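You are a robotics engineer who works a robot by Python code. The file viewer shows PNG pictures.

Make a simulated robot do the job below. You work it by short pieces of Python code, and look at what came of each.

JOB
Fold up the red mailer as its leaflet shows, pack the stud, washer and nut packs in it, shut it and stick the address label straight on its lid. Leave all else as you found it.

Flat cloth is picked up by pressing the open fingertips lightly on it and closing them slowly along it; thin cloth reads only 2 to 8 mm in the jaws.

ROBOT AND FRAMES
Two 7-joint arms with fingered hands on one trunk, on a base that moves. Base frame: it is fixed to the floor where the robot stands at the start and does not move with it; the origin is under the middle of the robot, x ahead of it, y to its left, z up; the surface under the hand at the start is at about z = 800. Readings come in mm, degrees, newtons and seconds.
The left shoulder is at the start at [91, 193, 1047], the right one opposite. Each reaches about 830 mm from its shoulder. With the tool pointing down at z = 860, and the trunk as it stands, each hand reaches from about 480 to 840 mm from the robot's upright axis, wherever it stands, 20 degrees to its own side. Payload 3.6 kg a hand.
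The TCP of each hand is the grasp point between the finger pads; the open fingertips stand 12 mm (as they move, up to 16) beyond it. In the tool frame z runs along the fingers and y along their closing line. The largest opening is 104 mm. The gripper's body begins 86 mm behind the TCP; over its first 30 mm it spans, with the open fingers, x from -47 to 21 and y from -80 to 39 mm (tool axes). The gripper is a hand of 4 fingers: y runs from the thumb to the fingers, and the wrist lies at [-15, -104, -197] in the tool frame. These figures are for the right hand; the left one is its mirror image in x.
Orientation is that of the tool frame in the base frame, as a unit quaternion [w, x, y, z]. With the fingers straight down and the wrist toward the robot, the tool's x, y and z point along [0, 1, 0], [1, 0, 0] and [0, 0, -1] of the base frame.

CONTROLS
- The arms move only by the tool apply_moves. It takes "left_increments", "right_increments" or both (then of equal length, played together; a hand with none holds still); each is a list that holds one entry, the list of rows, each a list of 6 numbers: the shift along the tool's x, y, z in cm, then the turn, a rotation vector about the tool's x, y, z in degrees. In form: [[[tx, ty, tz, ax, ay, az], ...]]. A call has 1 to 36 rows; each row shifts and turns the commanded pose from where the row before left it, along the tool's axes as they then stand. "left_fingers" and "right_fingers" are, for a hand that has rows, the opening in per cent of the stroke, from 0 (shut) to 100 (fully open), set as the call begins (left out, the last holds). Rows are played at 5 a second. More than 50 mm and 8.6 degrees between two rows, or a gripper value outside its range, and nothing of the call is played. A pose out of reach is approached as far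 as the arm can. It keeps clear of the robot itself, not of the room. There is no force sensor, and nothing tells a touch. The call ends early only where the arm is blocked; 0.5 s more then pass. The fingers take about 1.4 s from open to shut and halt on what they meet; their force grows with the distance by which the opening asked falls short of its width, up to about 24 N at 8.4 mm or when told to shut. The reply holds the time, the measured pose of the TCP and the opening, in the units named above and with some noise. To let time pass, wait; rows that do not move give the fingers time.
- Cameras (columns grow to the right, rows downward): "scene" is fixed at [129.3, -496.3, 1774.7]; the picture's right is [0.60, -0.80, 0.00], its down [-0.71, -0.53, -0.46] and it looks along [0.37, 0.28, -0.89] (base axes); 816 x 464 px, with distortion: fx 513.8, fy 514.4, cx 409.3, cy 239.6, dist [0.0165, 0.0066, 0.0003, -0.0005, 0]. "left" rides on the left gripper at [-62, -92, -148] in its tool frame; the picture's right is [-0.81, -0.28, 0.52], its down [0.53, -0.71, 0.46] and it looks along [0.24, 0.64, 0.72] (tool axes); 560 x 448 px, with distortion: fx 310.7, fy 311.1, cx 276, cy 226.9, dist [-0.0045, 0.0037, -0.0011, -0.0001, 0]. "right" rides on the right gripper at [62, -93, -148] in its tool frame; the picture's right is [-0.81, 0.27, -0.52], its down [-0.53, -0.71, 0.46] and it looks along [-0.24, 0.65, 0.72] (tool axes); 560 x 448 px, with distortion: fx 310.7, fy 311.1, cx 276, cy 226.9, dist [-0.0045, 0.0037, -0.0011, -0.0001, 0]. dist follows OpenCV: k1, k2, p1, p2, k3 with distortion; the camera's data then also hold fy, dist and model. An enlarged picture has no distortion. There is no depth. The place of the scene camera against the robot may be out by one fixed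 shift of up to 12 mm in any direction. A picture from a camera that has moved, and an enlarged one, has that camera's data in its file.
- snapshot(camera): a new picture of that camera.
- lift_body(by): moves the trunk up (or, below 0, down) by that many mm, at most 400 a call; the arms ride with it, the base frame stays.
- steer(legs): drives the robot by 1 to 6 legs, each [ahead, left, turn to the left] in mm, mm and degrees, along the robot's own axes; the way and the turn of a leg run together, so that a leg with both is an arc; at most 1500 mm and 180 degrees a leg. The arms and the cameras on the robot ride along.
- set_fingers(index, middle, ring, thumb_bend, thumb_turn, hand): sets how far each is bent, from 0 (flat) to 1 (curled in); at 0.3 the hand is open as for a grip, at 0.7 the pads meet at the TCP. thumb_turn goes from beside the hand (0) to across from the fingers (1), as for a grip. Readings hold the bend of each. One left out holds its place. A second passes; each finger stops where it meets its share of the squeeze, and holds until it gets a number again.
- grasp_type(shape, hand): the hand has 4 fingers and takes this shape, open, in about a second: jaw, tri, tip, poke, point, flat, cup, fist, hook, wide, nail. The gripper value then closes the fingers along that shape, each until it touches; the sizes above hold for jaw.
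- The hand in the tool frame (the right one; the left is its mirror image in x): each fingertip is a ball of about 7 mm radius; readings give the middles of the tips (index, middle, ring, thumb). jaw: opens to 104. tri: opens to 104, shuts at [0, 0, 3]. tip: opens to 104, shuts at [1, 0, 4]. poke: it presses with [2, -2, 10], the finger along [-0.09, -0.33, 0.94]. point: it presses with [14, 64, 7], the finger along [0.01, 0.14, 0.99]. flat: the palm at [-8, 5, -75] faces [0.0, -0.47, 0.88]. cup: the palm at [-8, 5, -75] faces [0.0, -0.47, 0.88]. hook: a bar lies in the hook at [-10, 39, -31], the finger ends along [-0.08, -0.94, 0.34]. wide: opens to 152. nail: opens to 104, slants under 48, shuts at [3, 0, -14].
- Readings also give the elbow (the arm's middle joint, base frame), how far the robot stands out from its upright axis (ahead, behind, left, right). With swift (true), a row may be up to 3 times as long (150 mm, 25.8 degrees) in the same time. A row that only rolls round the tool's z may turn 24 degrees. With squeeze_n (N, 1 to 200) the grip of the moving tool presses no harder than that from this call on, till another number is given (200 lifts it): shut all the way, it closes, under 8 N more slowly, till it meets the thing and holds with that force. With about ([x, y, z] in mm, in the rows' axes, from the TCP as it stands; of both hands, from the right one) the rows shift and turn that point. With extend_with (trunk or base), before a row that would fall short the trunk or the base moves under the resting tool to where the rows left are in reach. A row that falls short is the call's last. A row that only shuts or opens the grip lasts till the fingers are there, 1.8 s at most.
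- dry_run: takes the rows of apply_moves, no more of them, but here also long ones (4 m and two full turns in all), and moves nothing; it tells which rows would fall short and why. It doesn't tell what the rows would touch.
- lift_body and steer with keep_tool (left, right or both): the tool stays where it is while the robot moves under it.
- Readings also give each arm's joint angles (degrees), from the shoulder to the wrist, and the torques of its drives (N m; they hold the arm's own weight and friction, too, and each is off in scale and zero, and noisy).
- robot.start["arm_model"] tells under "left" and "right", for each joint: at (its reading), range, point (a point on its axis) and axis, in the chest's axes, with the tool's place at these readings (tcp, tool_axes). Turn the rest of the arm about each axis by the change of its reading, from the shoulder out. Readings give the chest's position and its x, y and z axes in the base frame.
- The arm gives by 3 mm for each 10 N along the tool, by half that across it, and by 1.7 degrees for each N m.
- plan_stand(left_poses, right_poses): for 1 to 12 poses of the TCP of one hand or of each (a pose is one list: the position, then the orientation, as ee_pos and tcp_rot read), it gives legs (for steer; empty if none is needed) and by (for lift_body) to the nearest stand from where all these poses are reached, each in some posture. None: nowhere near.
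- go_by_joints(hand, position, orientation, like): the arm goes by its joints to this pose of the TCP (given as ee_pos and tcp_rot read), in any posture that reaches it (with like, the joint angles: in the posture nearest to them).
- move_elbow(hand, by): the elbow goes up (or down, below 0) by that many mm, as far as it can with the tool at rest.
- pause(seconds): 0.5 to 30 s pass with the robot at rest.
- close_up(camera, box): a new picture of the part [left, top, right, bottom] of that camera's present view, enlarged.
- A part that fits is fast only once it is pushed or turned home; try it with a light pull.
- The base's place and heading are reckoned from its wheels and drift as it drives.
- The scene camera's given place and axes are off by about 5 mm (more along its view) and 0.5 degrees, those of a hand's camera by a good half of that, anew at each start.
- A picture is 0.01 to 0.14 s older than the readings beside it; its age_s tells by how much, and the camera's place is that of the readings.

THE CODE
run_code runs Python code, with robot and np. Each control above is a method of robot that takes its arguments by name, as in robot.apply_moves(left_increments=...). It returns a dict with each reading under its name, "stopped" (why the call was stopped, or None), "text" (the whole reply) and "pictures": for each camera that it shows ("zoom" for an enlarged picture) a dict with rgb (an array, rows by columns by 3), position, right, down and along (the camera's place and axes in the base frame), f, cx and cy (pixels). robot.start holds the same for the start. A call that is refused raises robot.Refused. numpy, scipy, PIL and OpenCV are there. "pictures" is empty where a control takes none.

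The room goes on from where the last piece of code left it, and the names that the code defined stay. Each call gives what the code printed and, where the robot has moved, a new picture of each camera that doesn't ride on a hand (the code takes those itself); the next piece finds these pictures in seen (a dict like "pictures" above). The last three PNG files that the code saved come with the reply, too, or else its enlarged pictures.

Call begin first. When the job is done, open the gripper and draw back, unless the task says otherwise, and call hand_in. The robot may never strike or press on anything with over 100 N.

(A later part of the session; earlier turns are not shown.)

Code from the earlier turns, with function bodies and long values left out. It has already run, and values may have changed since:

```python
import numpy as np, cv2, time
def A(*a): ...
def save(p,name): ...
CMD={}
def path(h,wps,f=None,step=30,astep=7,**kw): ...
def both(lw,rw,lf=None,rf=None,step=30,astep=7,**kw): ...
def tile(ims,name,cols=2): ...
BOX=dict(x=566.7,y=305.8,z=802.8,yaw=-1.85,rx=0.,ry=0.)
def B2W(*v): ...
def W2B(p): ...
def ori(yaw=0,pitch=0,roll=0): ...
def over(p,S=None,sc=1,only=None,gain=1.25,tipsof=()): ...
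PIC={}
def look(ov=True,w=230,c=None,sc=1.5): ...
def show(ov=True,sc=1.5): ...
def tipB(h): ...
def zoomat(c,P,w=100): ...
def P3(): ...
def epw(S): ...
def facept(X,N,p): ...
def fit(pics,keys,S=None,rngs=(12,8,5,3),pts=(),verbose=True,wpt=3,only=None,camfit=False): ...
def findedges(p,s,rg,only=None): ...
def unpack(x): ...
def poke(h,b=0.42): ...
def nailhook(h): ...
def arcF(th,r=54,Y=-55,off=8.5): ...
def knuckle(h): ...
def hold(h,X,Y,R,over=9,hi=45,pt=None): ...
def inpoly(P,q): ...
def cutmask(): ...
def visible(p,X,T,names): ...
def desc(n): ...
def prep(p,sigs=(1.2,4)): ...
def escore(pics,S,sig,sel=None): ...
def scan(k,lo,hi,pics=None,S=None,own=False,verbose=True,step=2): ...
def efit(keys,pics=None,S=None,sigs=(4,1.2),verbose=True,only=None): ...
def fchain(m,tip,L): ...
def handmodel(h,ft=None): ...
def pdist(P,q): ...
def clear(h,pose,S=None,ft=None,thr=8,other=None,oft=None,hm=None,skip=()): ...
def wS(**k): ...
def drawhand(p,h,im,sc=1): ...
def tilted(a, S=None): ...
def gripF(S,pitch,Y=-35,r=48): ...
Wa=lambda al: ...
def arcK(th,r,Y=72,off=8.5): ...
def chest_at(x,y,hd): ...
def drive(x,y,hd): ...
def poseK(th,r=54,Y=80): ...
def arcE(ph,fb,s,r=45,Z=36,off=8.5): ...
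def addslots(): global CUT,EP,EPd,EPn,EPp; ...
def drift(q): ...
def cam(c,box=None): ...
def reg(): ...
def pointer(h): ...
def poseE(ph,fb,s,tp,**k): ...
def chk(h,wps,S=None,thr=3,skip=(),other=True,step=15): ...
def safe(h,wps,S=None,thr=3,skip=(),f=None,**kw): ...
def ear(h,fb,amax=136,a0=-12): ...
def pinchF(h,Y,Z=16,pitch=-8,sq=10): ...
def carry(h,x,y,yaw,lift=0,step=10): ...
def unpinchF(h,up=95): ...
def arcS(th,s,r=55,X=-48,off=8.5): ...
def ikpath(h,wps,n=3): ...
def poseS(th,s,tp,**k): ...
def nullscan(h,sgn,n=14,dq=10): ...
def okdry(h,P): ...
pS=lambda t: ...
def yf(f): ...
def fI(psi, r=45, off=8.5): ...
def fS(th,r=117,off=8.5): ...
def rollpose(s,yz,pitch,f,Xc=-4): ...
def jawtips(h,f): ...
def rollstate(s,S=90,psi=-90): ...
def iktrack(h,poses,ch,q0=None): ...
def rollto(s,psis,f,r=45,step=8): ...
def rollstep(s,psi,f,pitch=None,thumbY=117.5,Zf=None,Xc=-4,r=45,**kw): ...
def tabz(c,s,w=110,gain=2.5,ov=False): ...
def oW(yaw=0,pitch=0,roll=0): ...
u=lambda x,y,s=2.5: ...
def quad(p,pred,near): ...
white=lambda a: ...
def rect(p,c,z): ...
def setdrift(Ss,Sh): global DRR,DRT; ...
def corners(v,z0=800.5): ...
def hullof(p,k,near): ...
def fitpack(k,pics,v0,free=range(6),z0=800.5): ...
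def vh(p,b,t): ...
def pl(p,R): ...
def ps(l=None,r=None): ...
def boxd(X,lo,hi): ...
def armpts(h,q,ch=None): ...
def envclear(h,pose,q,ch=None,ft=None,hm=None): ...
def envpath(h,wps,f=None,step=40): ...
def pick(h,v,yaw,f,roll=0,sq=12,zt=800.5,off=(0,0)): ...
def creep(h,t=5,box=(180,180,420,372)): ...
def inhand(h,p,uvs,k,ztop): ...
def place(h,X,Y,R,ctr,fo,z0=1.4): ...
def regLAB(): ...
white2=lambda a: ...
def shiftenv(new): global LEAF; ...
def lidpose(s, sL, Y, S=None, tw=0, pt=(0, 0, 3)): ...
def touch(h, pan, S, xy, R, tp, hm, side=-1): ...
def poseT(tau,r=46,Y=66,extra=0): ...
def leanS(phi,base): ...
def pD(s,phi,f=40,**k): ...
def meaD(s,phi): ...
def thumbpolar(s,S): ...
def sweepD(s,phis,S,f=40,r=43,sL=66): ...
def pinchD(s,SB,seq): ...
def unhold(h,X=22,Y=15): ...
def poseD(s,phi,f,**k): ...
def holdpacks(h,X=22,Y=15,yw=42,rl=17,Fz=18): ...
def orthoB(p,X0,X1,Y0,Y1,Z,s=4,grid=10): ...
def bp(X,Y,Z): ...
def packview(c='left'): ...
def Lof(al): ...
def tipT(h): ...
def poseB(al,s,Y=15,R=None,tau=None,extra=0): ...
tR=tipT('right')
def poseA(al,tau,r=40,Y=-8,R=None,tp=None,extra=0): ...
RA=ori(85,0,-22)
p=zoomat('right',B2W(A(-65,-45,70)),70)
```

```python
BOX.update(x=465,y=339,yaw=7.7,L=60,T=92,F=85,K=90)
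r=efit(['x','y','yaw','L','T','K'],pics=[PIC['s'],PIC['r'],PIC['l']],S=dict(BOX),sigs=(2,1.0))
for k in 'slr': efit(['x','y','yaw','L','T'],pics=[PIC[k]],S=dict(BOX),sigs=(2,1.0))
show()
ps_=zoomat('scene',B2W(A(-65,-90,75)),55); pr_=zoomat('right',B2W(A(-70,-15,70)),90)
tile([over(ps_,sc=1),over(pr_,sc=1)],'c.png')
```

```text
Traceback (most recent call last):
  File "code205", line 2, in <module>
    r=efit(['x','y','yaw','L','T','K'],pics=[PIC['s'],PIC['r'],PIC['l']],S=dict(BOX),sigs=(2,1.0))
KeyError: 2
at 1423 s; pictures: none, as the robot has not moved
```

```python
r=efit(['x','y','yaw','L','T','K'],pics=[PIC['s'],PIC['r'],PIC['l']],S=dict(BOX),sigs=(1.2,))
for k in 'slr': efit(['x','y','yaw','L','T'],pics=[PIC[k]],S=dict(BOX),sigs=(1.2,))
show()
ps_=zoomat('scene',B2W(A(-65,-90,75)),55); pr_=zoomat('right',B2W(A(-70,-15,70)),90)
tile([over(ps_,sc=1),over(pr_,sc=1)],'c.png')
```

```text
efit {'x': 466.7, 'y': 338.0, 'yaw': 8.4, 'L': 59.2, 'T': 90.8, 'K': 92.0} score 64
efit {'x': 470.1, 'y': 340.9, 'yaw': 7.0, 'L': 62.8, 'T': 89.8} score 25
efit {'x': 464.1, 'y': 338.2, 'yaw': 8.3, 'L': 60.8, 'T': 91.0} score 29
efit {'x': 465.1, 'y': 343.7, 'yaw': 8.3, 'L': 61.5, 'T': 86.3} score 17
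at 1423 s; pictures: a.png, b.png, c.png
```

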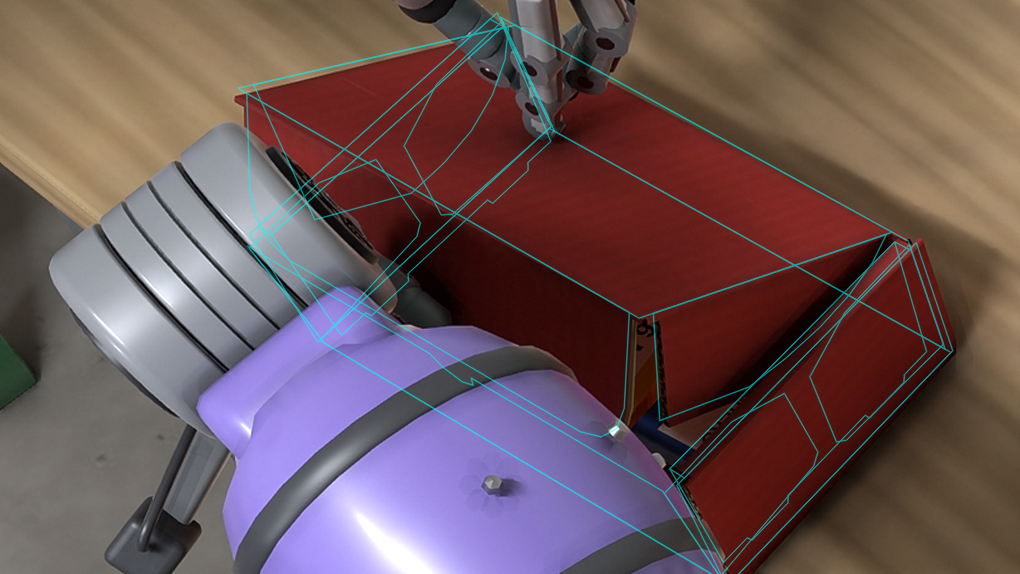

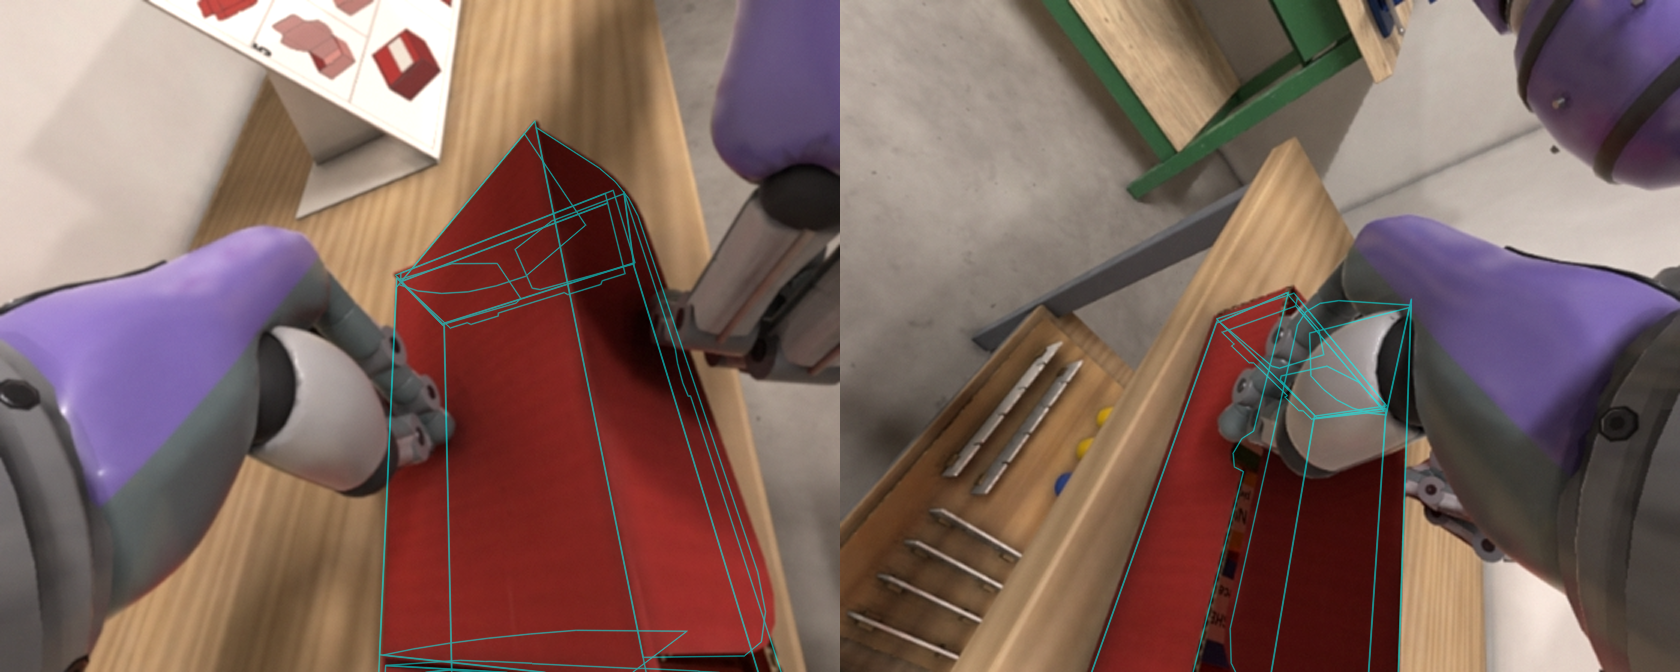

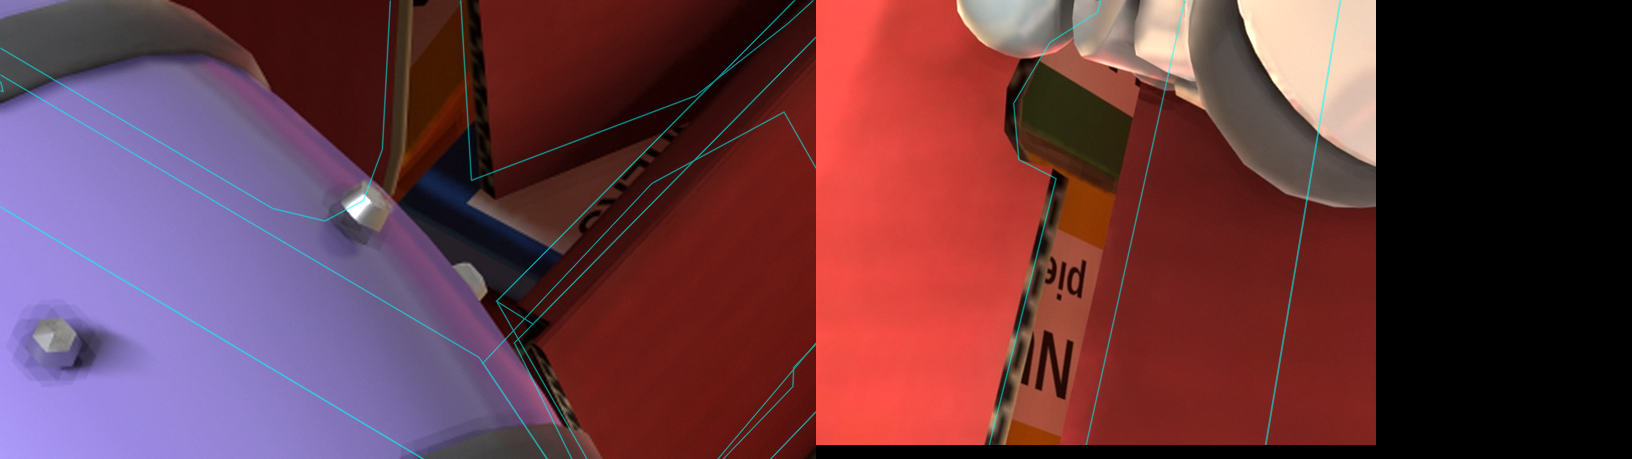

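```python
BOX.update(x=466,y=338.5,yaw=8.0,L=60.3,T=90.5,F=85,K=91)
def bv(X,Y,Z): return B2W(A(X,Y,Z))-B2W(A(0,0,0))
al=np.radians(28.8); uu=A(-np.cos(al),0,np.sin(al)); nn=A(np.sin(al),0,np.cos(al))
print(CMD['left'][0])
p0=CMD['left'][0].copy(); R0=CMD['left'][1].copy()
path('left',[(p0+bv(*(-uu*35-nn*1.0+A(0,-10,0))),R0)],step=6)
look(w=170,c=B2W(A(-10,-20,70)))
r=efit(['x','y','yaw','L','T'],pics=[PIC['s'],PIC['r'],PIC['l']],S=dict(BOX))
print(tipB('right'),tipB('left'))
```

```text
[484.49 362.97 907.27]
left: p=[515.4 359.4 891.6] err=[-0.37  2.13  2.07] aerr=0.0 w=0.0 q=[113.  27. -62.  80.  86. -74. -18.] t=1425.2
efit {'x': 466.1, 'y': 336.3, 'yaw': 8.2, 'L': 62.5, 'T': 88.1} score 55
[[-105.27  -10.12   84.92]
 [ -88.12   -4.65   89.72]
 [ -75.63   -9.35   99.97]
 [ -98.35   -4.09   90.78]] [[45.43  9.39 85.4 ]
 [63.43 16.99 85.8 ]
 [77.51 19.42 88.8 ]
 [53.16 13.33 89.3 ]]
at 1425 s; pictures: scene, a.png, b.png
```

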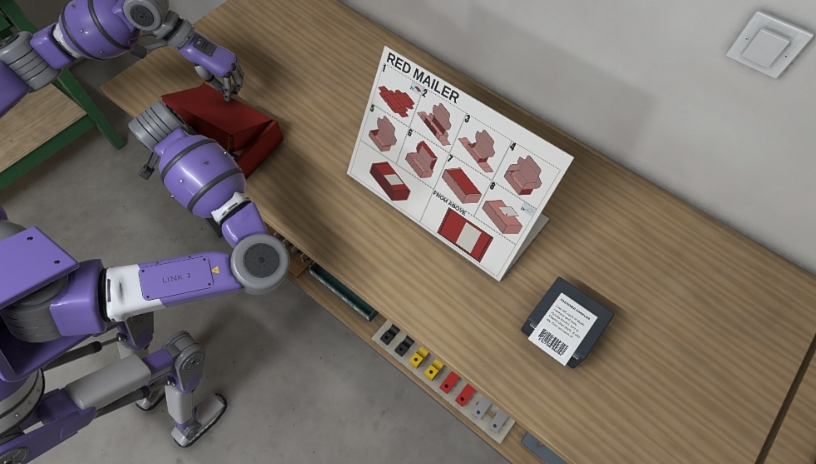

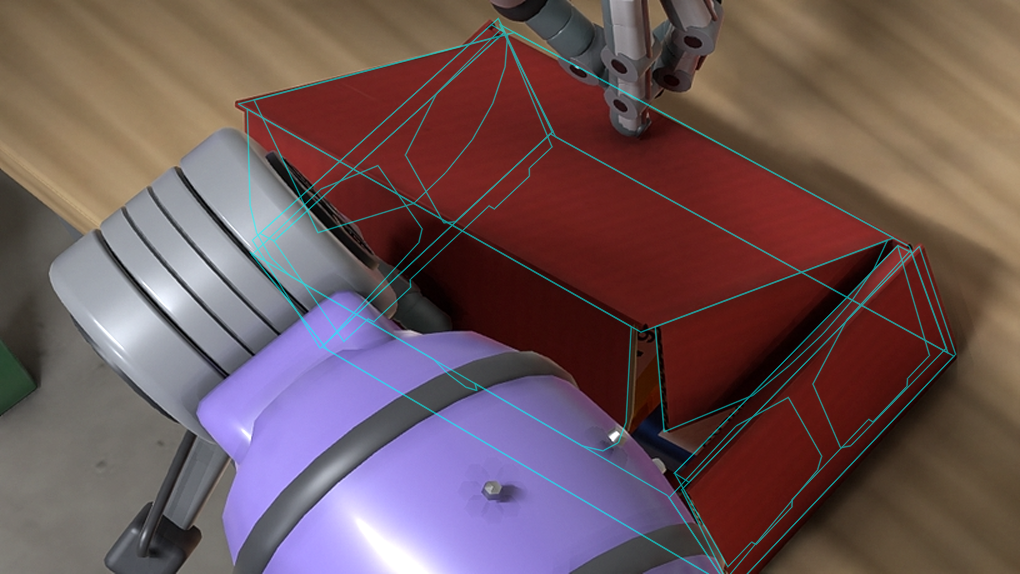

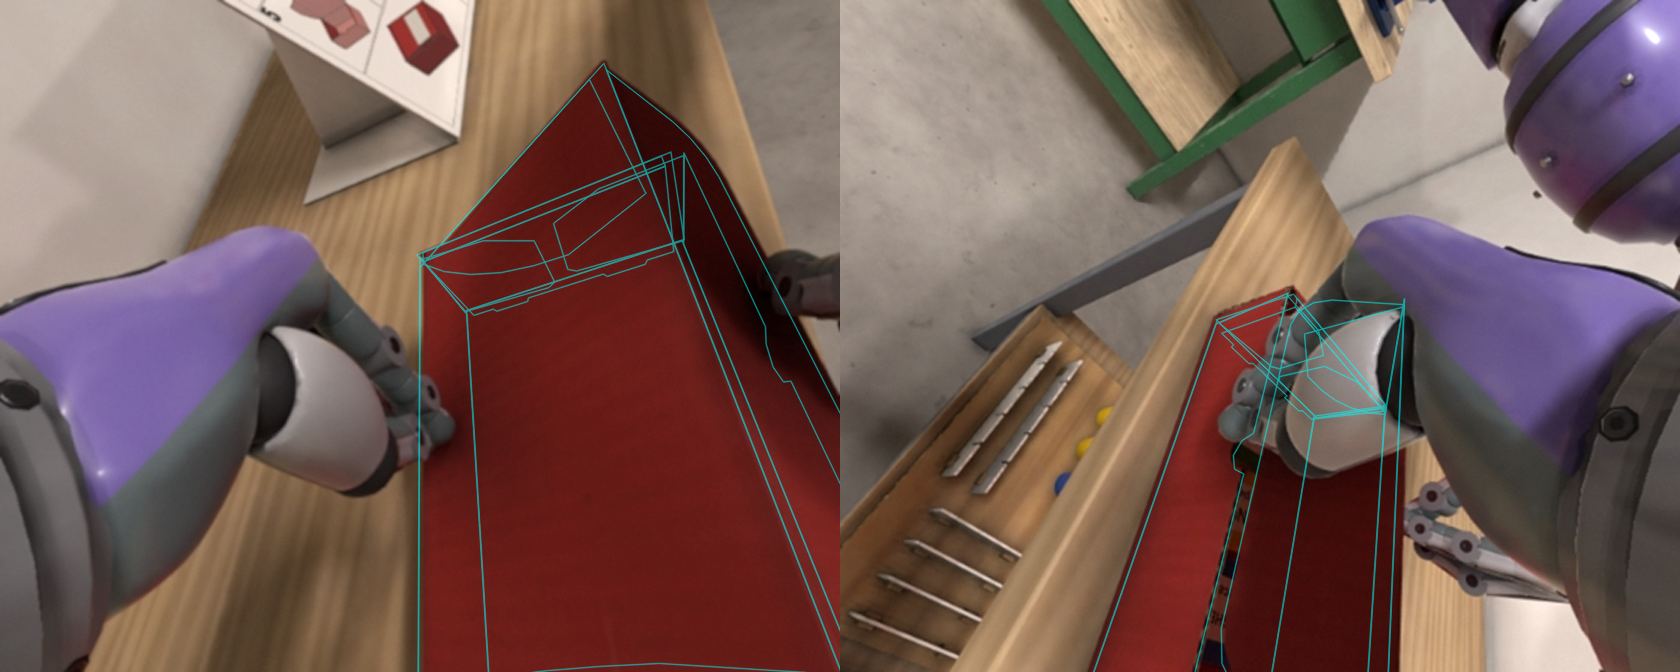

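```python
BOX.update(L=61,T=90)
pA=CMD['right'][0].copy(); RA=CMD['right'][1].copy()
path('right',[(pA+bv(5.5,0,-4),RA)],step=3)
BOX['T']=96
look(w=170,c=B2W(A(-10,-20,70)))
r=efit(['x','y','yaw','L','T'],pics=[PIC['s'],PIC['r'],PIC['l']],S=dict(BOX))
print(tipB('right'),tipB('left'))
```

```text
right: p=[372.6 318.7 888. ] err=[-4.07  1.37  0.86] aerr=0.1 w=0.0 q=[104.  38. -60. 125.  72. -73. -16.] t=1426.0
efit {'x': 465.4, 'y': 337.1, 'yaw': 8.6, 'L': 64.4, 'T': 95.6} score 65
[[-100.12   -8.62   81.92]
 [ -82.96   -3.15   86.72]
 [ -70.47   -7.86   96.97]
 [ -93.19   -2.6    87.78]] [[45.33  9.4  85.4 ]
 [63.33 17.   85.8 ]
 [77.41 19.43 88.8 ]
 [53.06 13.34 89.3 ]]
at 1426 s; pictures: scene, a.png, b.png
```

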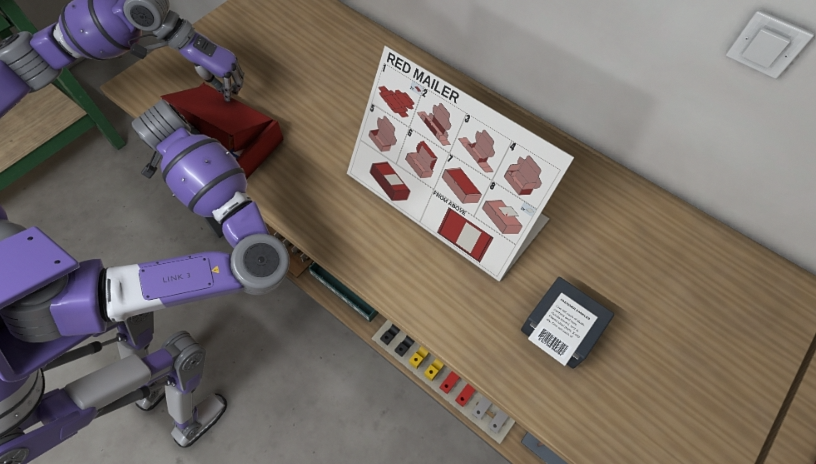

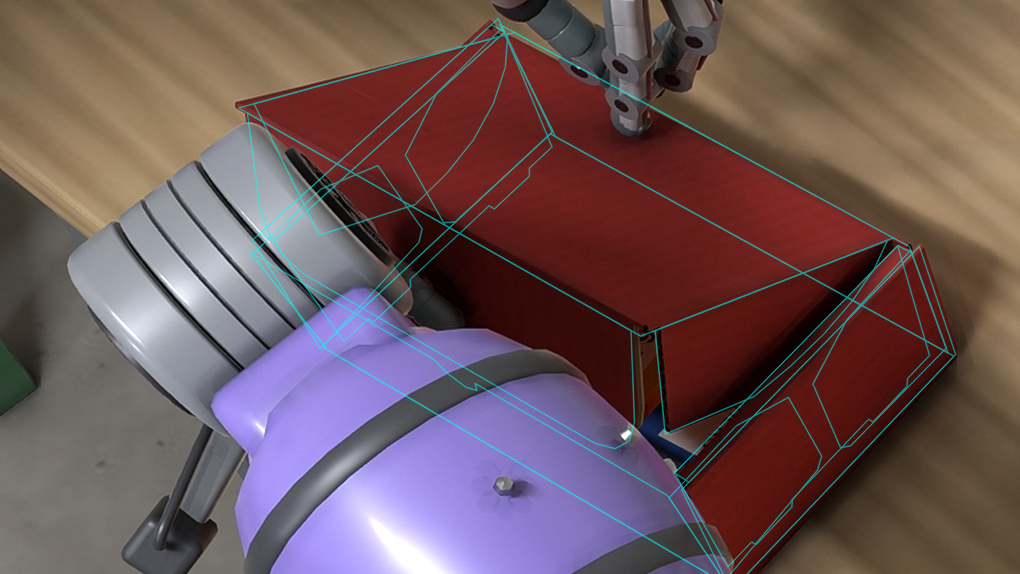

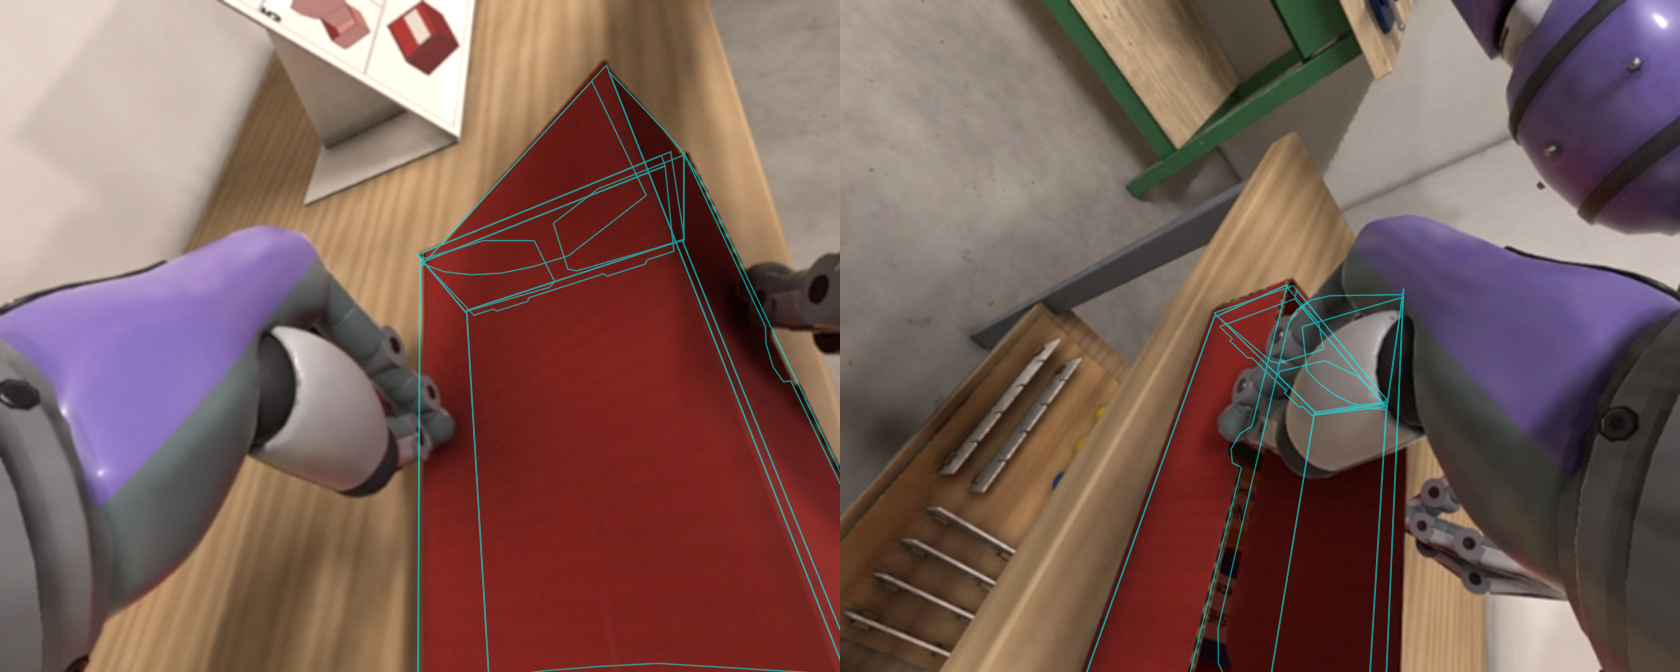

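```python
path('right',[(pA+bv(10,0,-6),RA)],step=3)
BOX['T']=102; BOX['L']=60.5
look(w=170,c=B2W(A(-10,-20,70)))
r=efit(['x','y','yaw','L','T'],pics=[PIC['s'],PIC['r'],PIC['l']],S=dict(BOX))
print(tipB('right'),tipB('left'))
pl_=zoomat('left',B2W(A(-70,20,65)),90); pr_=zoomat('right',B2W(A(-70,-15,70)),90)
tile([over(pl_,sc=1),over(pr_,sc=1)],'c.png')
```

```text
right: p=[376.9 318.5 885.3] err=[-4.23  0.54  0.16] aerr=0.2 w=0.0 q=[104.  38. -60. 124.  72. -72. -17.] t=1426.7
efit {'x': 467.6, 'y': 337.4, 'yaw': 8.7, 'L': 65.3, 'T': 95.7} score 62
[[-95.88  -9.42  79.22]
 [-78.73  -3.95  84.03]
 [-66.27  -8.63  94.33]
 [-88.97  -3.39  85.07]] [[45.41  9.29 85.4 ]
 [63.42 16.89 85.8 ]
 [77.49 19.32 88.8 ]
 [53.15 13.23 89.3 ]]
at 1427 s; pictures: scene, a.png, b.png, c.png
```

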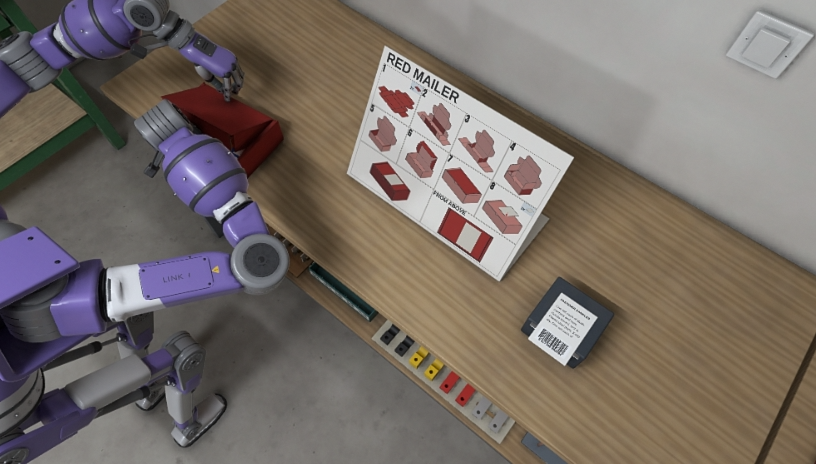

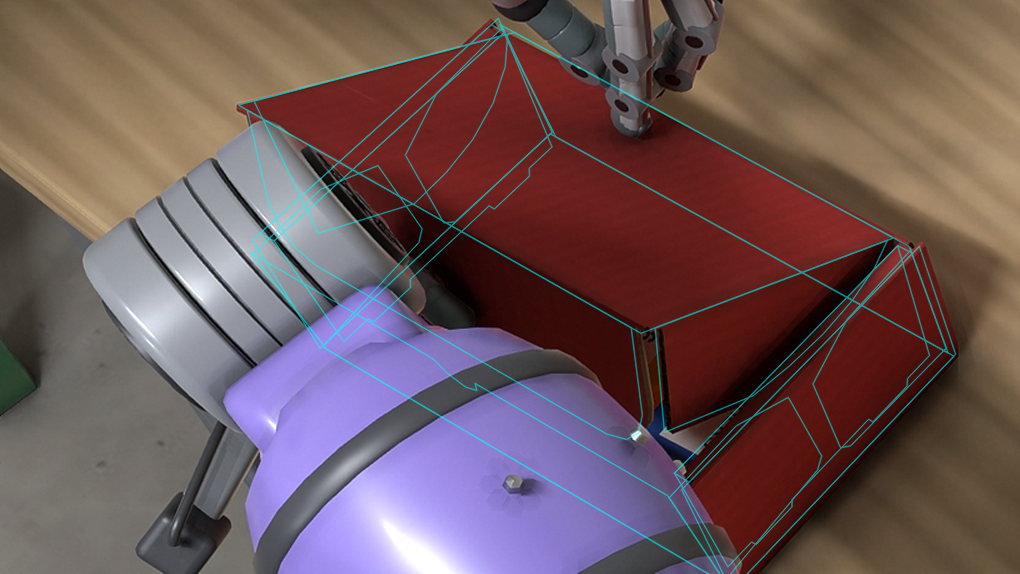

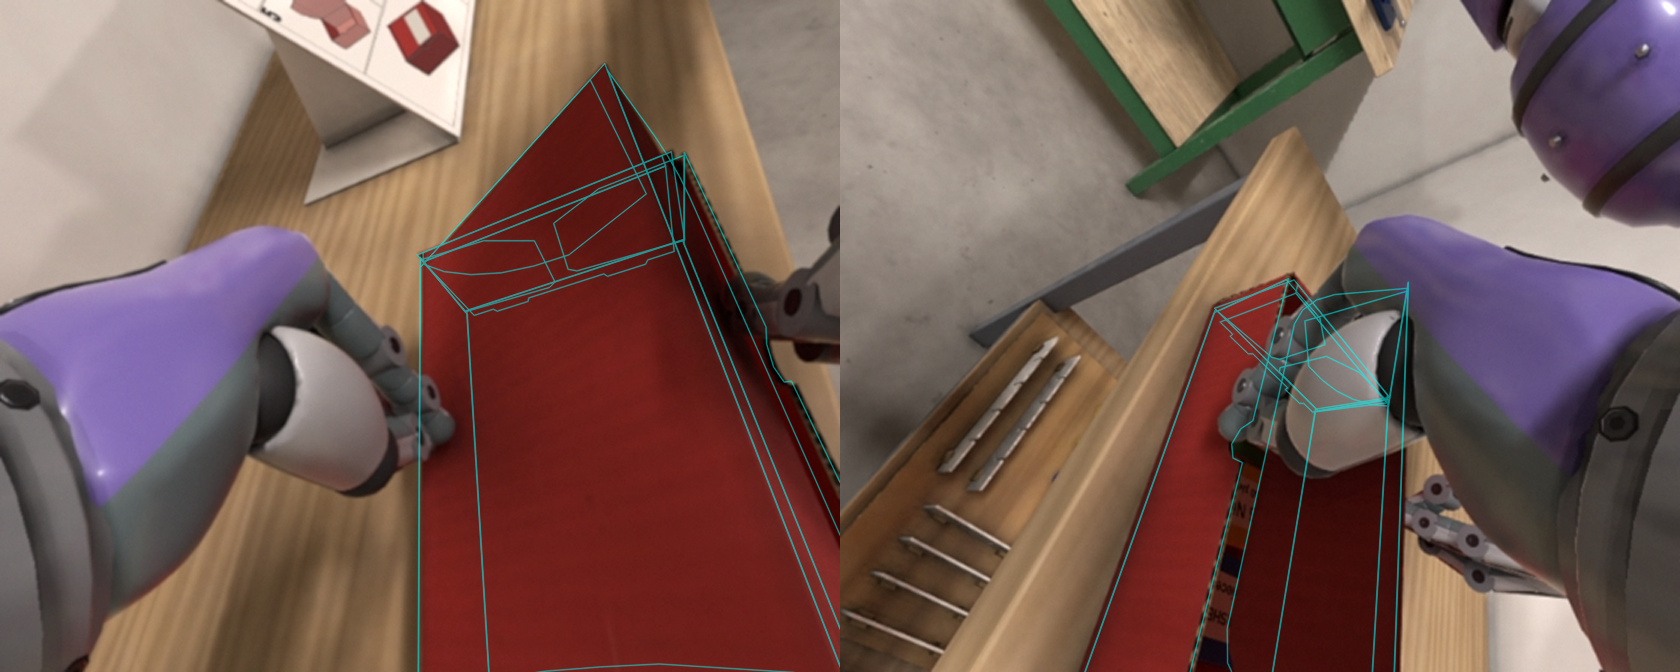

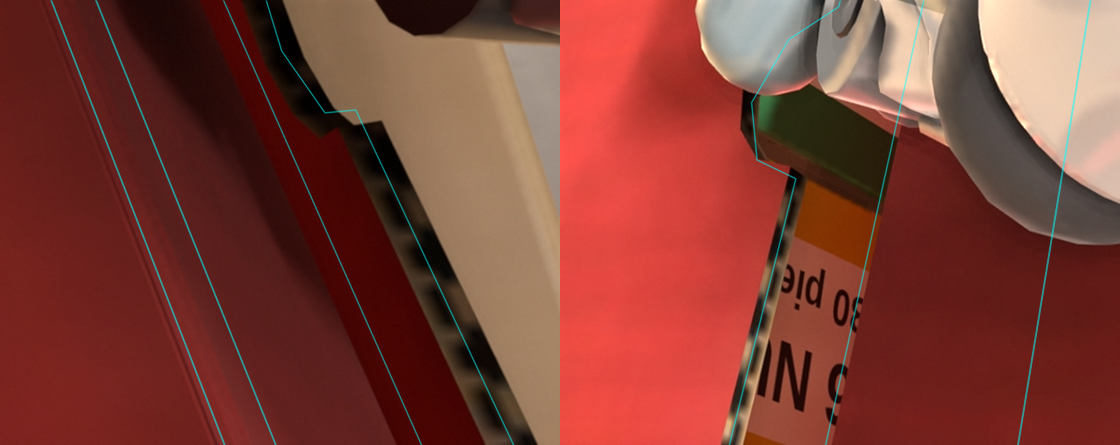

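```python
pA=CMD['right'][0].copy(); pB=CMD['left'][0].copy(); RB=CMD['left'][1].copy()
both([(pB+bv(-2.7*k,0,-3.8*k),RB) for k in (0.25,0.5,0.75,1)],[(pA+bv(-1.6*k*k,0,-16*k),RA) for k in (0.25,0.5,0.75,1)],step=4)
BOX['T']=103; BOX['L']=68
look(w=170,c=B2W(A(-10,-20,70)))
r=efit(['x','y','yaw','L','T'],pics=[PIC['s'],PIC['r'],PIC['l']],S=dict(BOX))
print(tipB('right'),tipB('left'))
pl_=zoomat('left',B2W(A(-70,20,65)),90); pr_=zoomat('right',B2W(A(-70,-25,65)),120)
tile([over(pl_,sc=1),over(pr_,sc=1)],'c.png')
```

```text
left: p=[512.8 357.1 888.6] err=[-0.3   0.2   2.87] aerr=0.2 w=0.0 q=[113.  27. -62.  80.  86. -74. -18.] t=1428.8
right: p=[374.5 318.4 868.5] err=[-5.05  0.67 -0.64] aerr=0.2 w=0.0 q=[102.  39. -61. 124.  70. -71. -17.] t=1428.8
efit {'x': 466.5, 'y': 343.3, 'yaw': 7.6, 'L': 69.9, 'T': 113.1} score 47
[[-98.28  -9.19  62.43]
 [-81.12  -3.72  67.21]
 [-68.63  -8.4   77.47]
 [-91.35  -3.15  68.27]] [[44.34  7.45 83.1 ]
 [60.81 13.68 82.72]
 [74.61 17.5  85.85]
 [51.02 11.68 86.5 ]]
at 1429 s; pictures: scene, a.png, b.png, c.png
```

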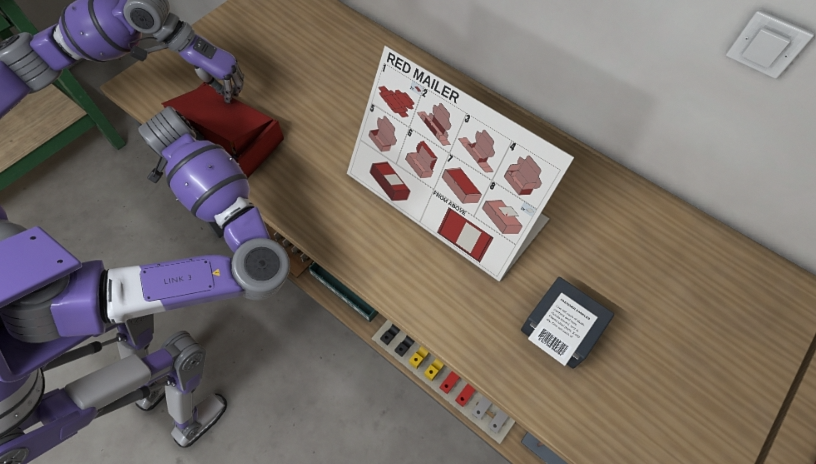

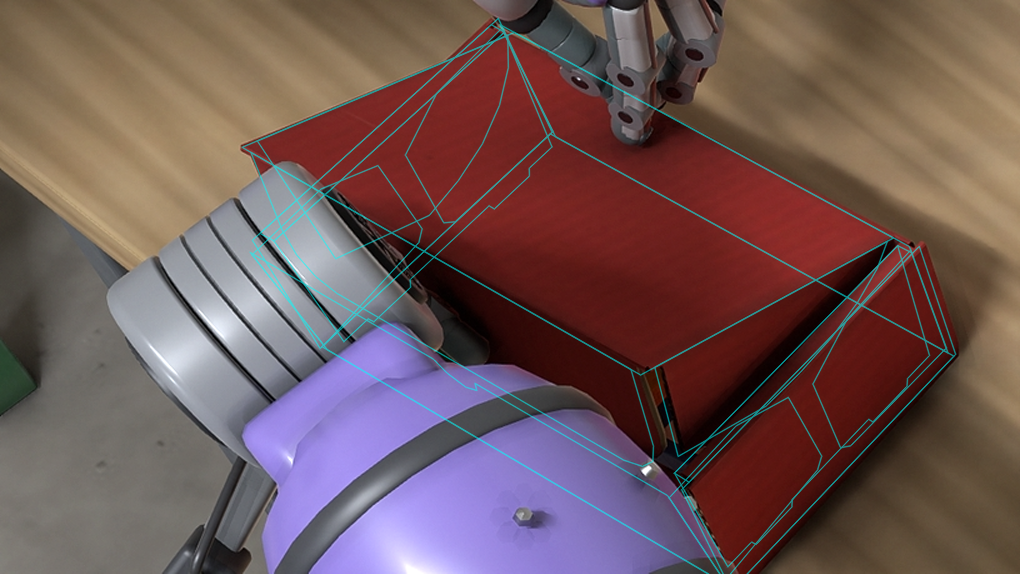

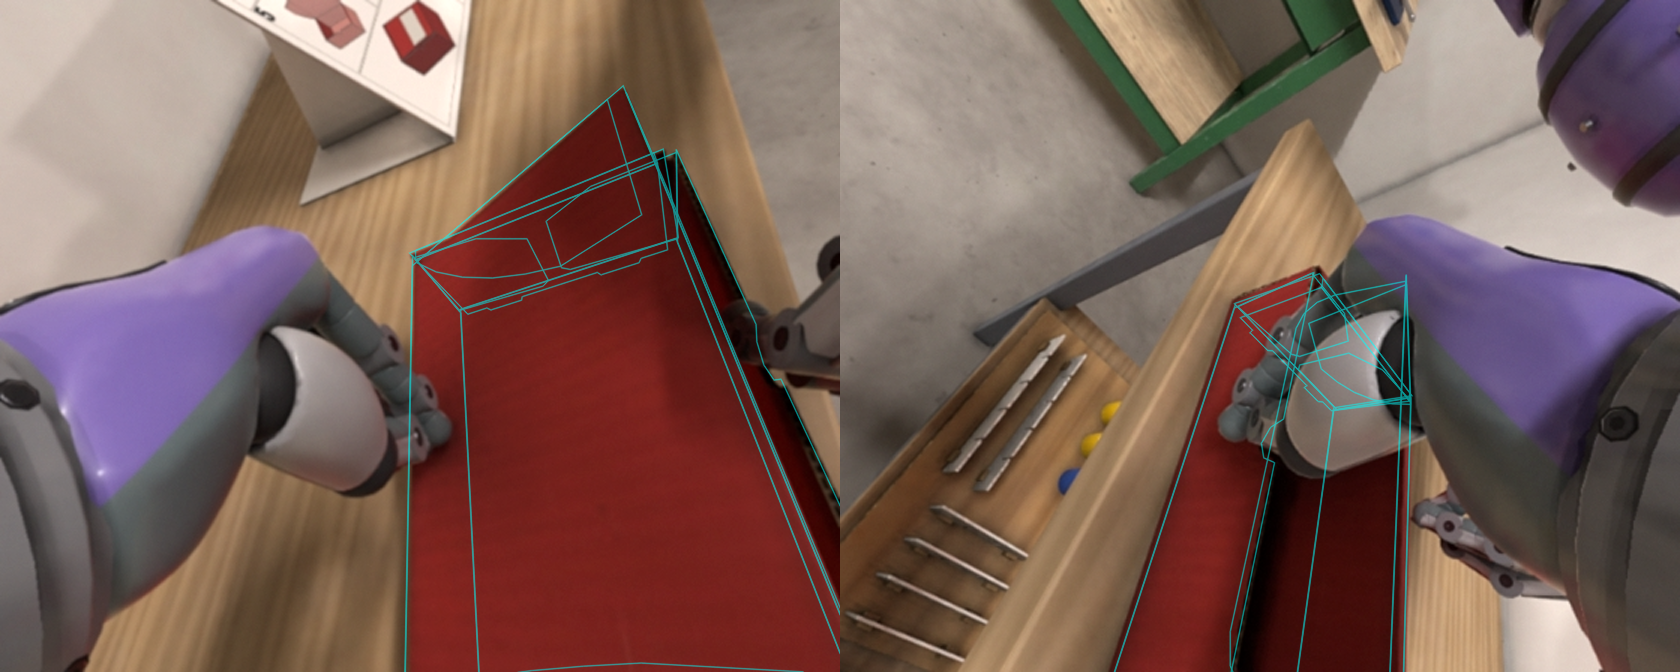

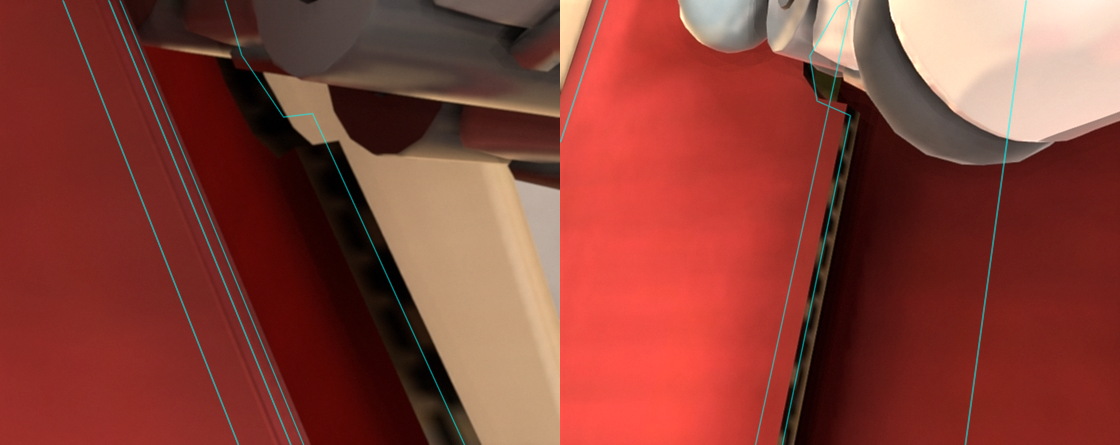

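```python
pA=CMD['right'][0].copy()
path('right',[(pA+bv(-4,0,-0.5),RA),(pA+bv(-9,0,0),RA),(pA+bv(-22,0,6),RA)],step=4)
BOX['T']=98
look(w=170,c=B2W(A(-10,-20,70)))
r=efit(['x','y','yaw','L','T'],pics=[PIC['s'],PIC['r'],PIC['l']],S=dict(BOX))
pl_=zoomat('left',B2W(A(-70,20,65)),90); pr_=zoomat('right',B2W(A(-70,-25,65)),120)
tile([over(pl_,sc=1),over(pr_,sc=1)],'c.png')
```

```text
right: p=[355.2 315.5 874.1] err=[-2.56  0.83 -1.04] aerr=0.1 w=0.0 q=[102.  40. -60. 129.  70. -72. -14.] t=1430.6
efit {'x': 468.2, 'y': 338.7, 'yaw': 8.2, 'L': 64.3, 'T': 95.9} score 87
at 1431 s; pictures: scene, a.png, b.png, c.png
```

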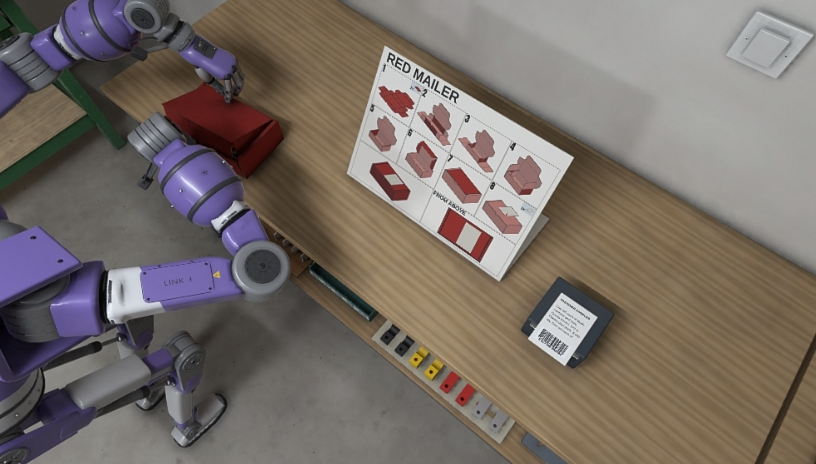

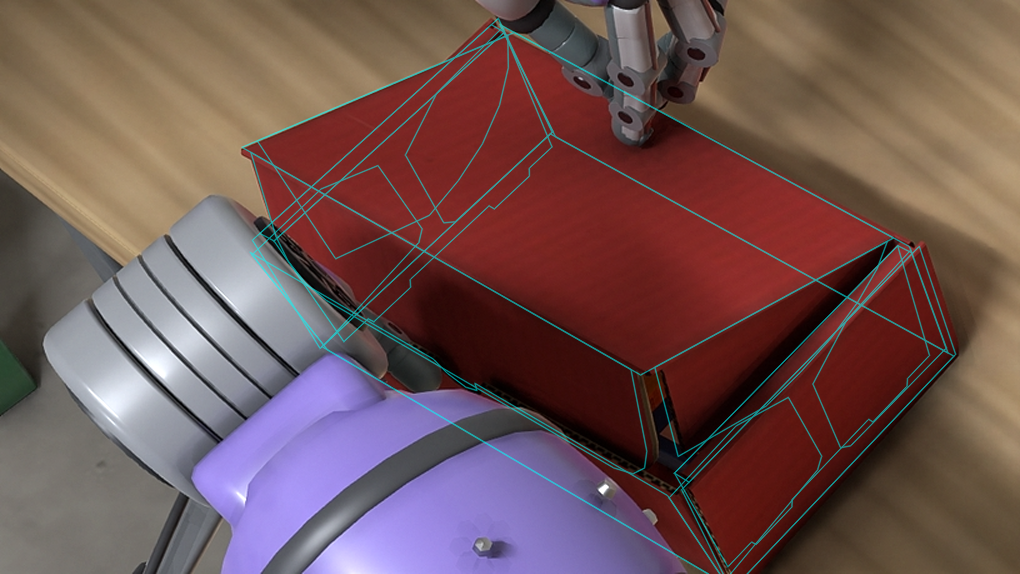

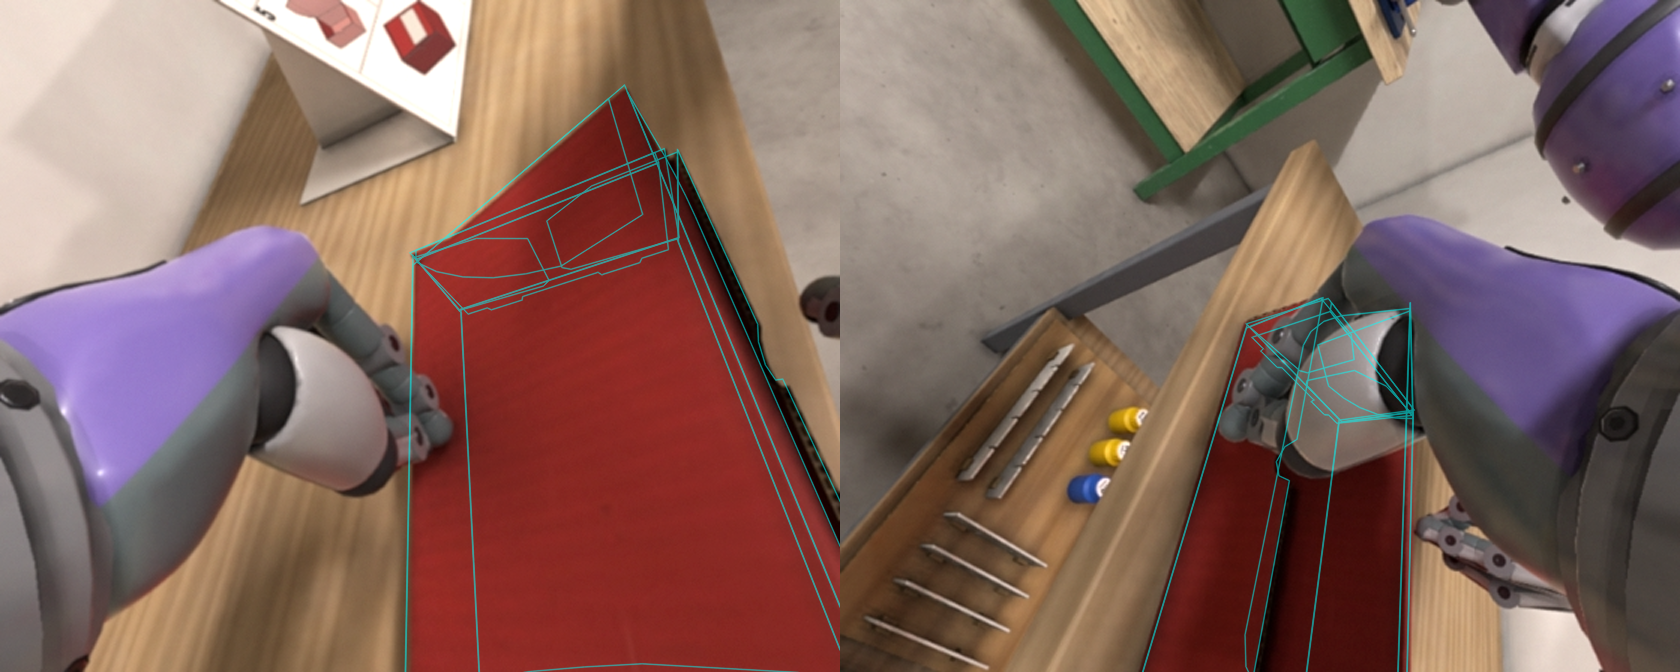

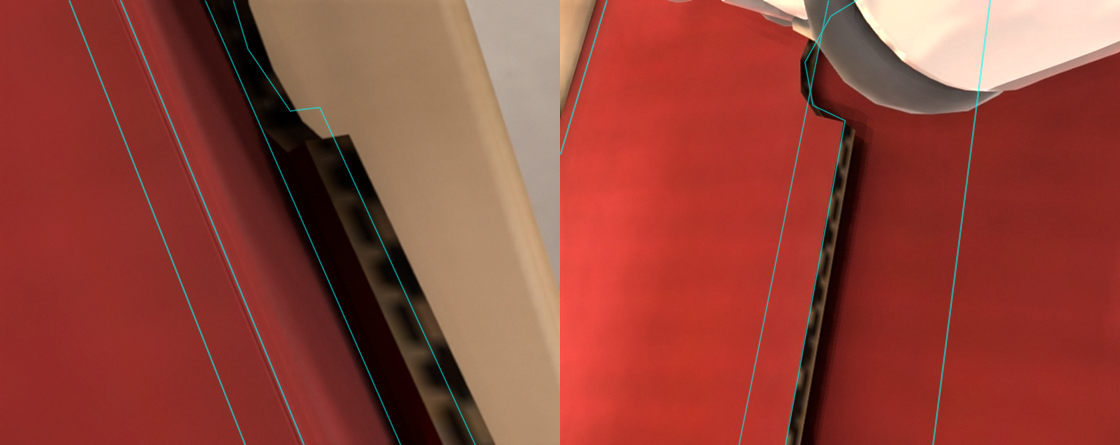

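```python
BOX.update(x=467,y=338.5,yaw=8.1,L=68,T=98)
path('right',[(B2W(A(-125,-40,100)),RA),(B2W(A(-120,-130,140)),ori(70,0,-15)),(B2W(A(-75,-200,150)),ori(60,0,0))])
hmL=handmodel('left'); tpL=tipT('left')[0]
wps=[poseB(a,s,Y=8,tau=96,extra=1.5)[0] for a,s in [(20,36),(18,52),(15,72),(12,88),(8,100)]]
print([np.round(W2B(w[0])) for w in wps], W2B(CMD['left'][0]))
path('left',wps,step=7)
BOX['L']=Lof(8); BOX['T']=94
look(w=170,c=B2W(A(-10,-20,70)))
r=efit(['x','y','yaw','L'],pics=[PIC['s'],PIC['r'],PIC['l']],S=dict(BOX))
print(tipB('left'))
```

```text
right: p=[419.2 131.6 952.4] err=[-1.73  1.67 -0.2 ] aerr=0.4 w=0.0 q=[108.  58. -47. 105. 101. -84. -19.] t=1432.9
[array([40., 11., 86.]), array([24., 11., 90.]), array([ 4., 11., 93.]), array([-13.,  11.,  93.]), array([-26.,  11.,  88.])] [48.23 11.72 83.13]
left: p=[439.3 346.2 892.6] err=[-0.07  0.31  1.61] aerr=0.4 w=0.0 q=[111.  35. -62. 102.  83. -74.  -2.] t=1436.2
efit {'x': 443.5, 'y': 349.0, 'yaw': 9.1, 'L': 65.6} score 95
[[-32.81   8.27  86.8 ]
 [-14.5   13.54  86.72]
 [ -0.78  17.66  89.84]
 [-24.25  11.34  90.51]]
at 1436 s; pictures: scene, a.png, b.png
```

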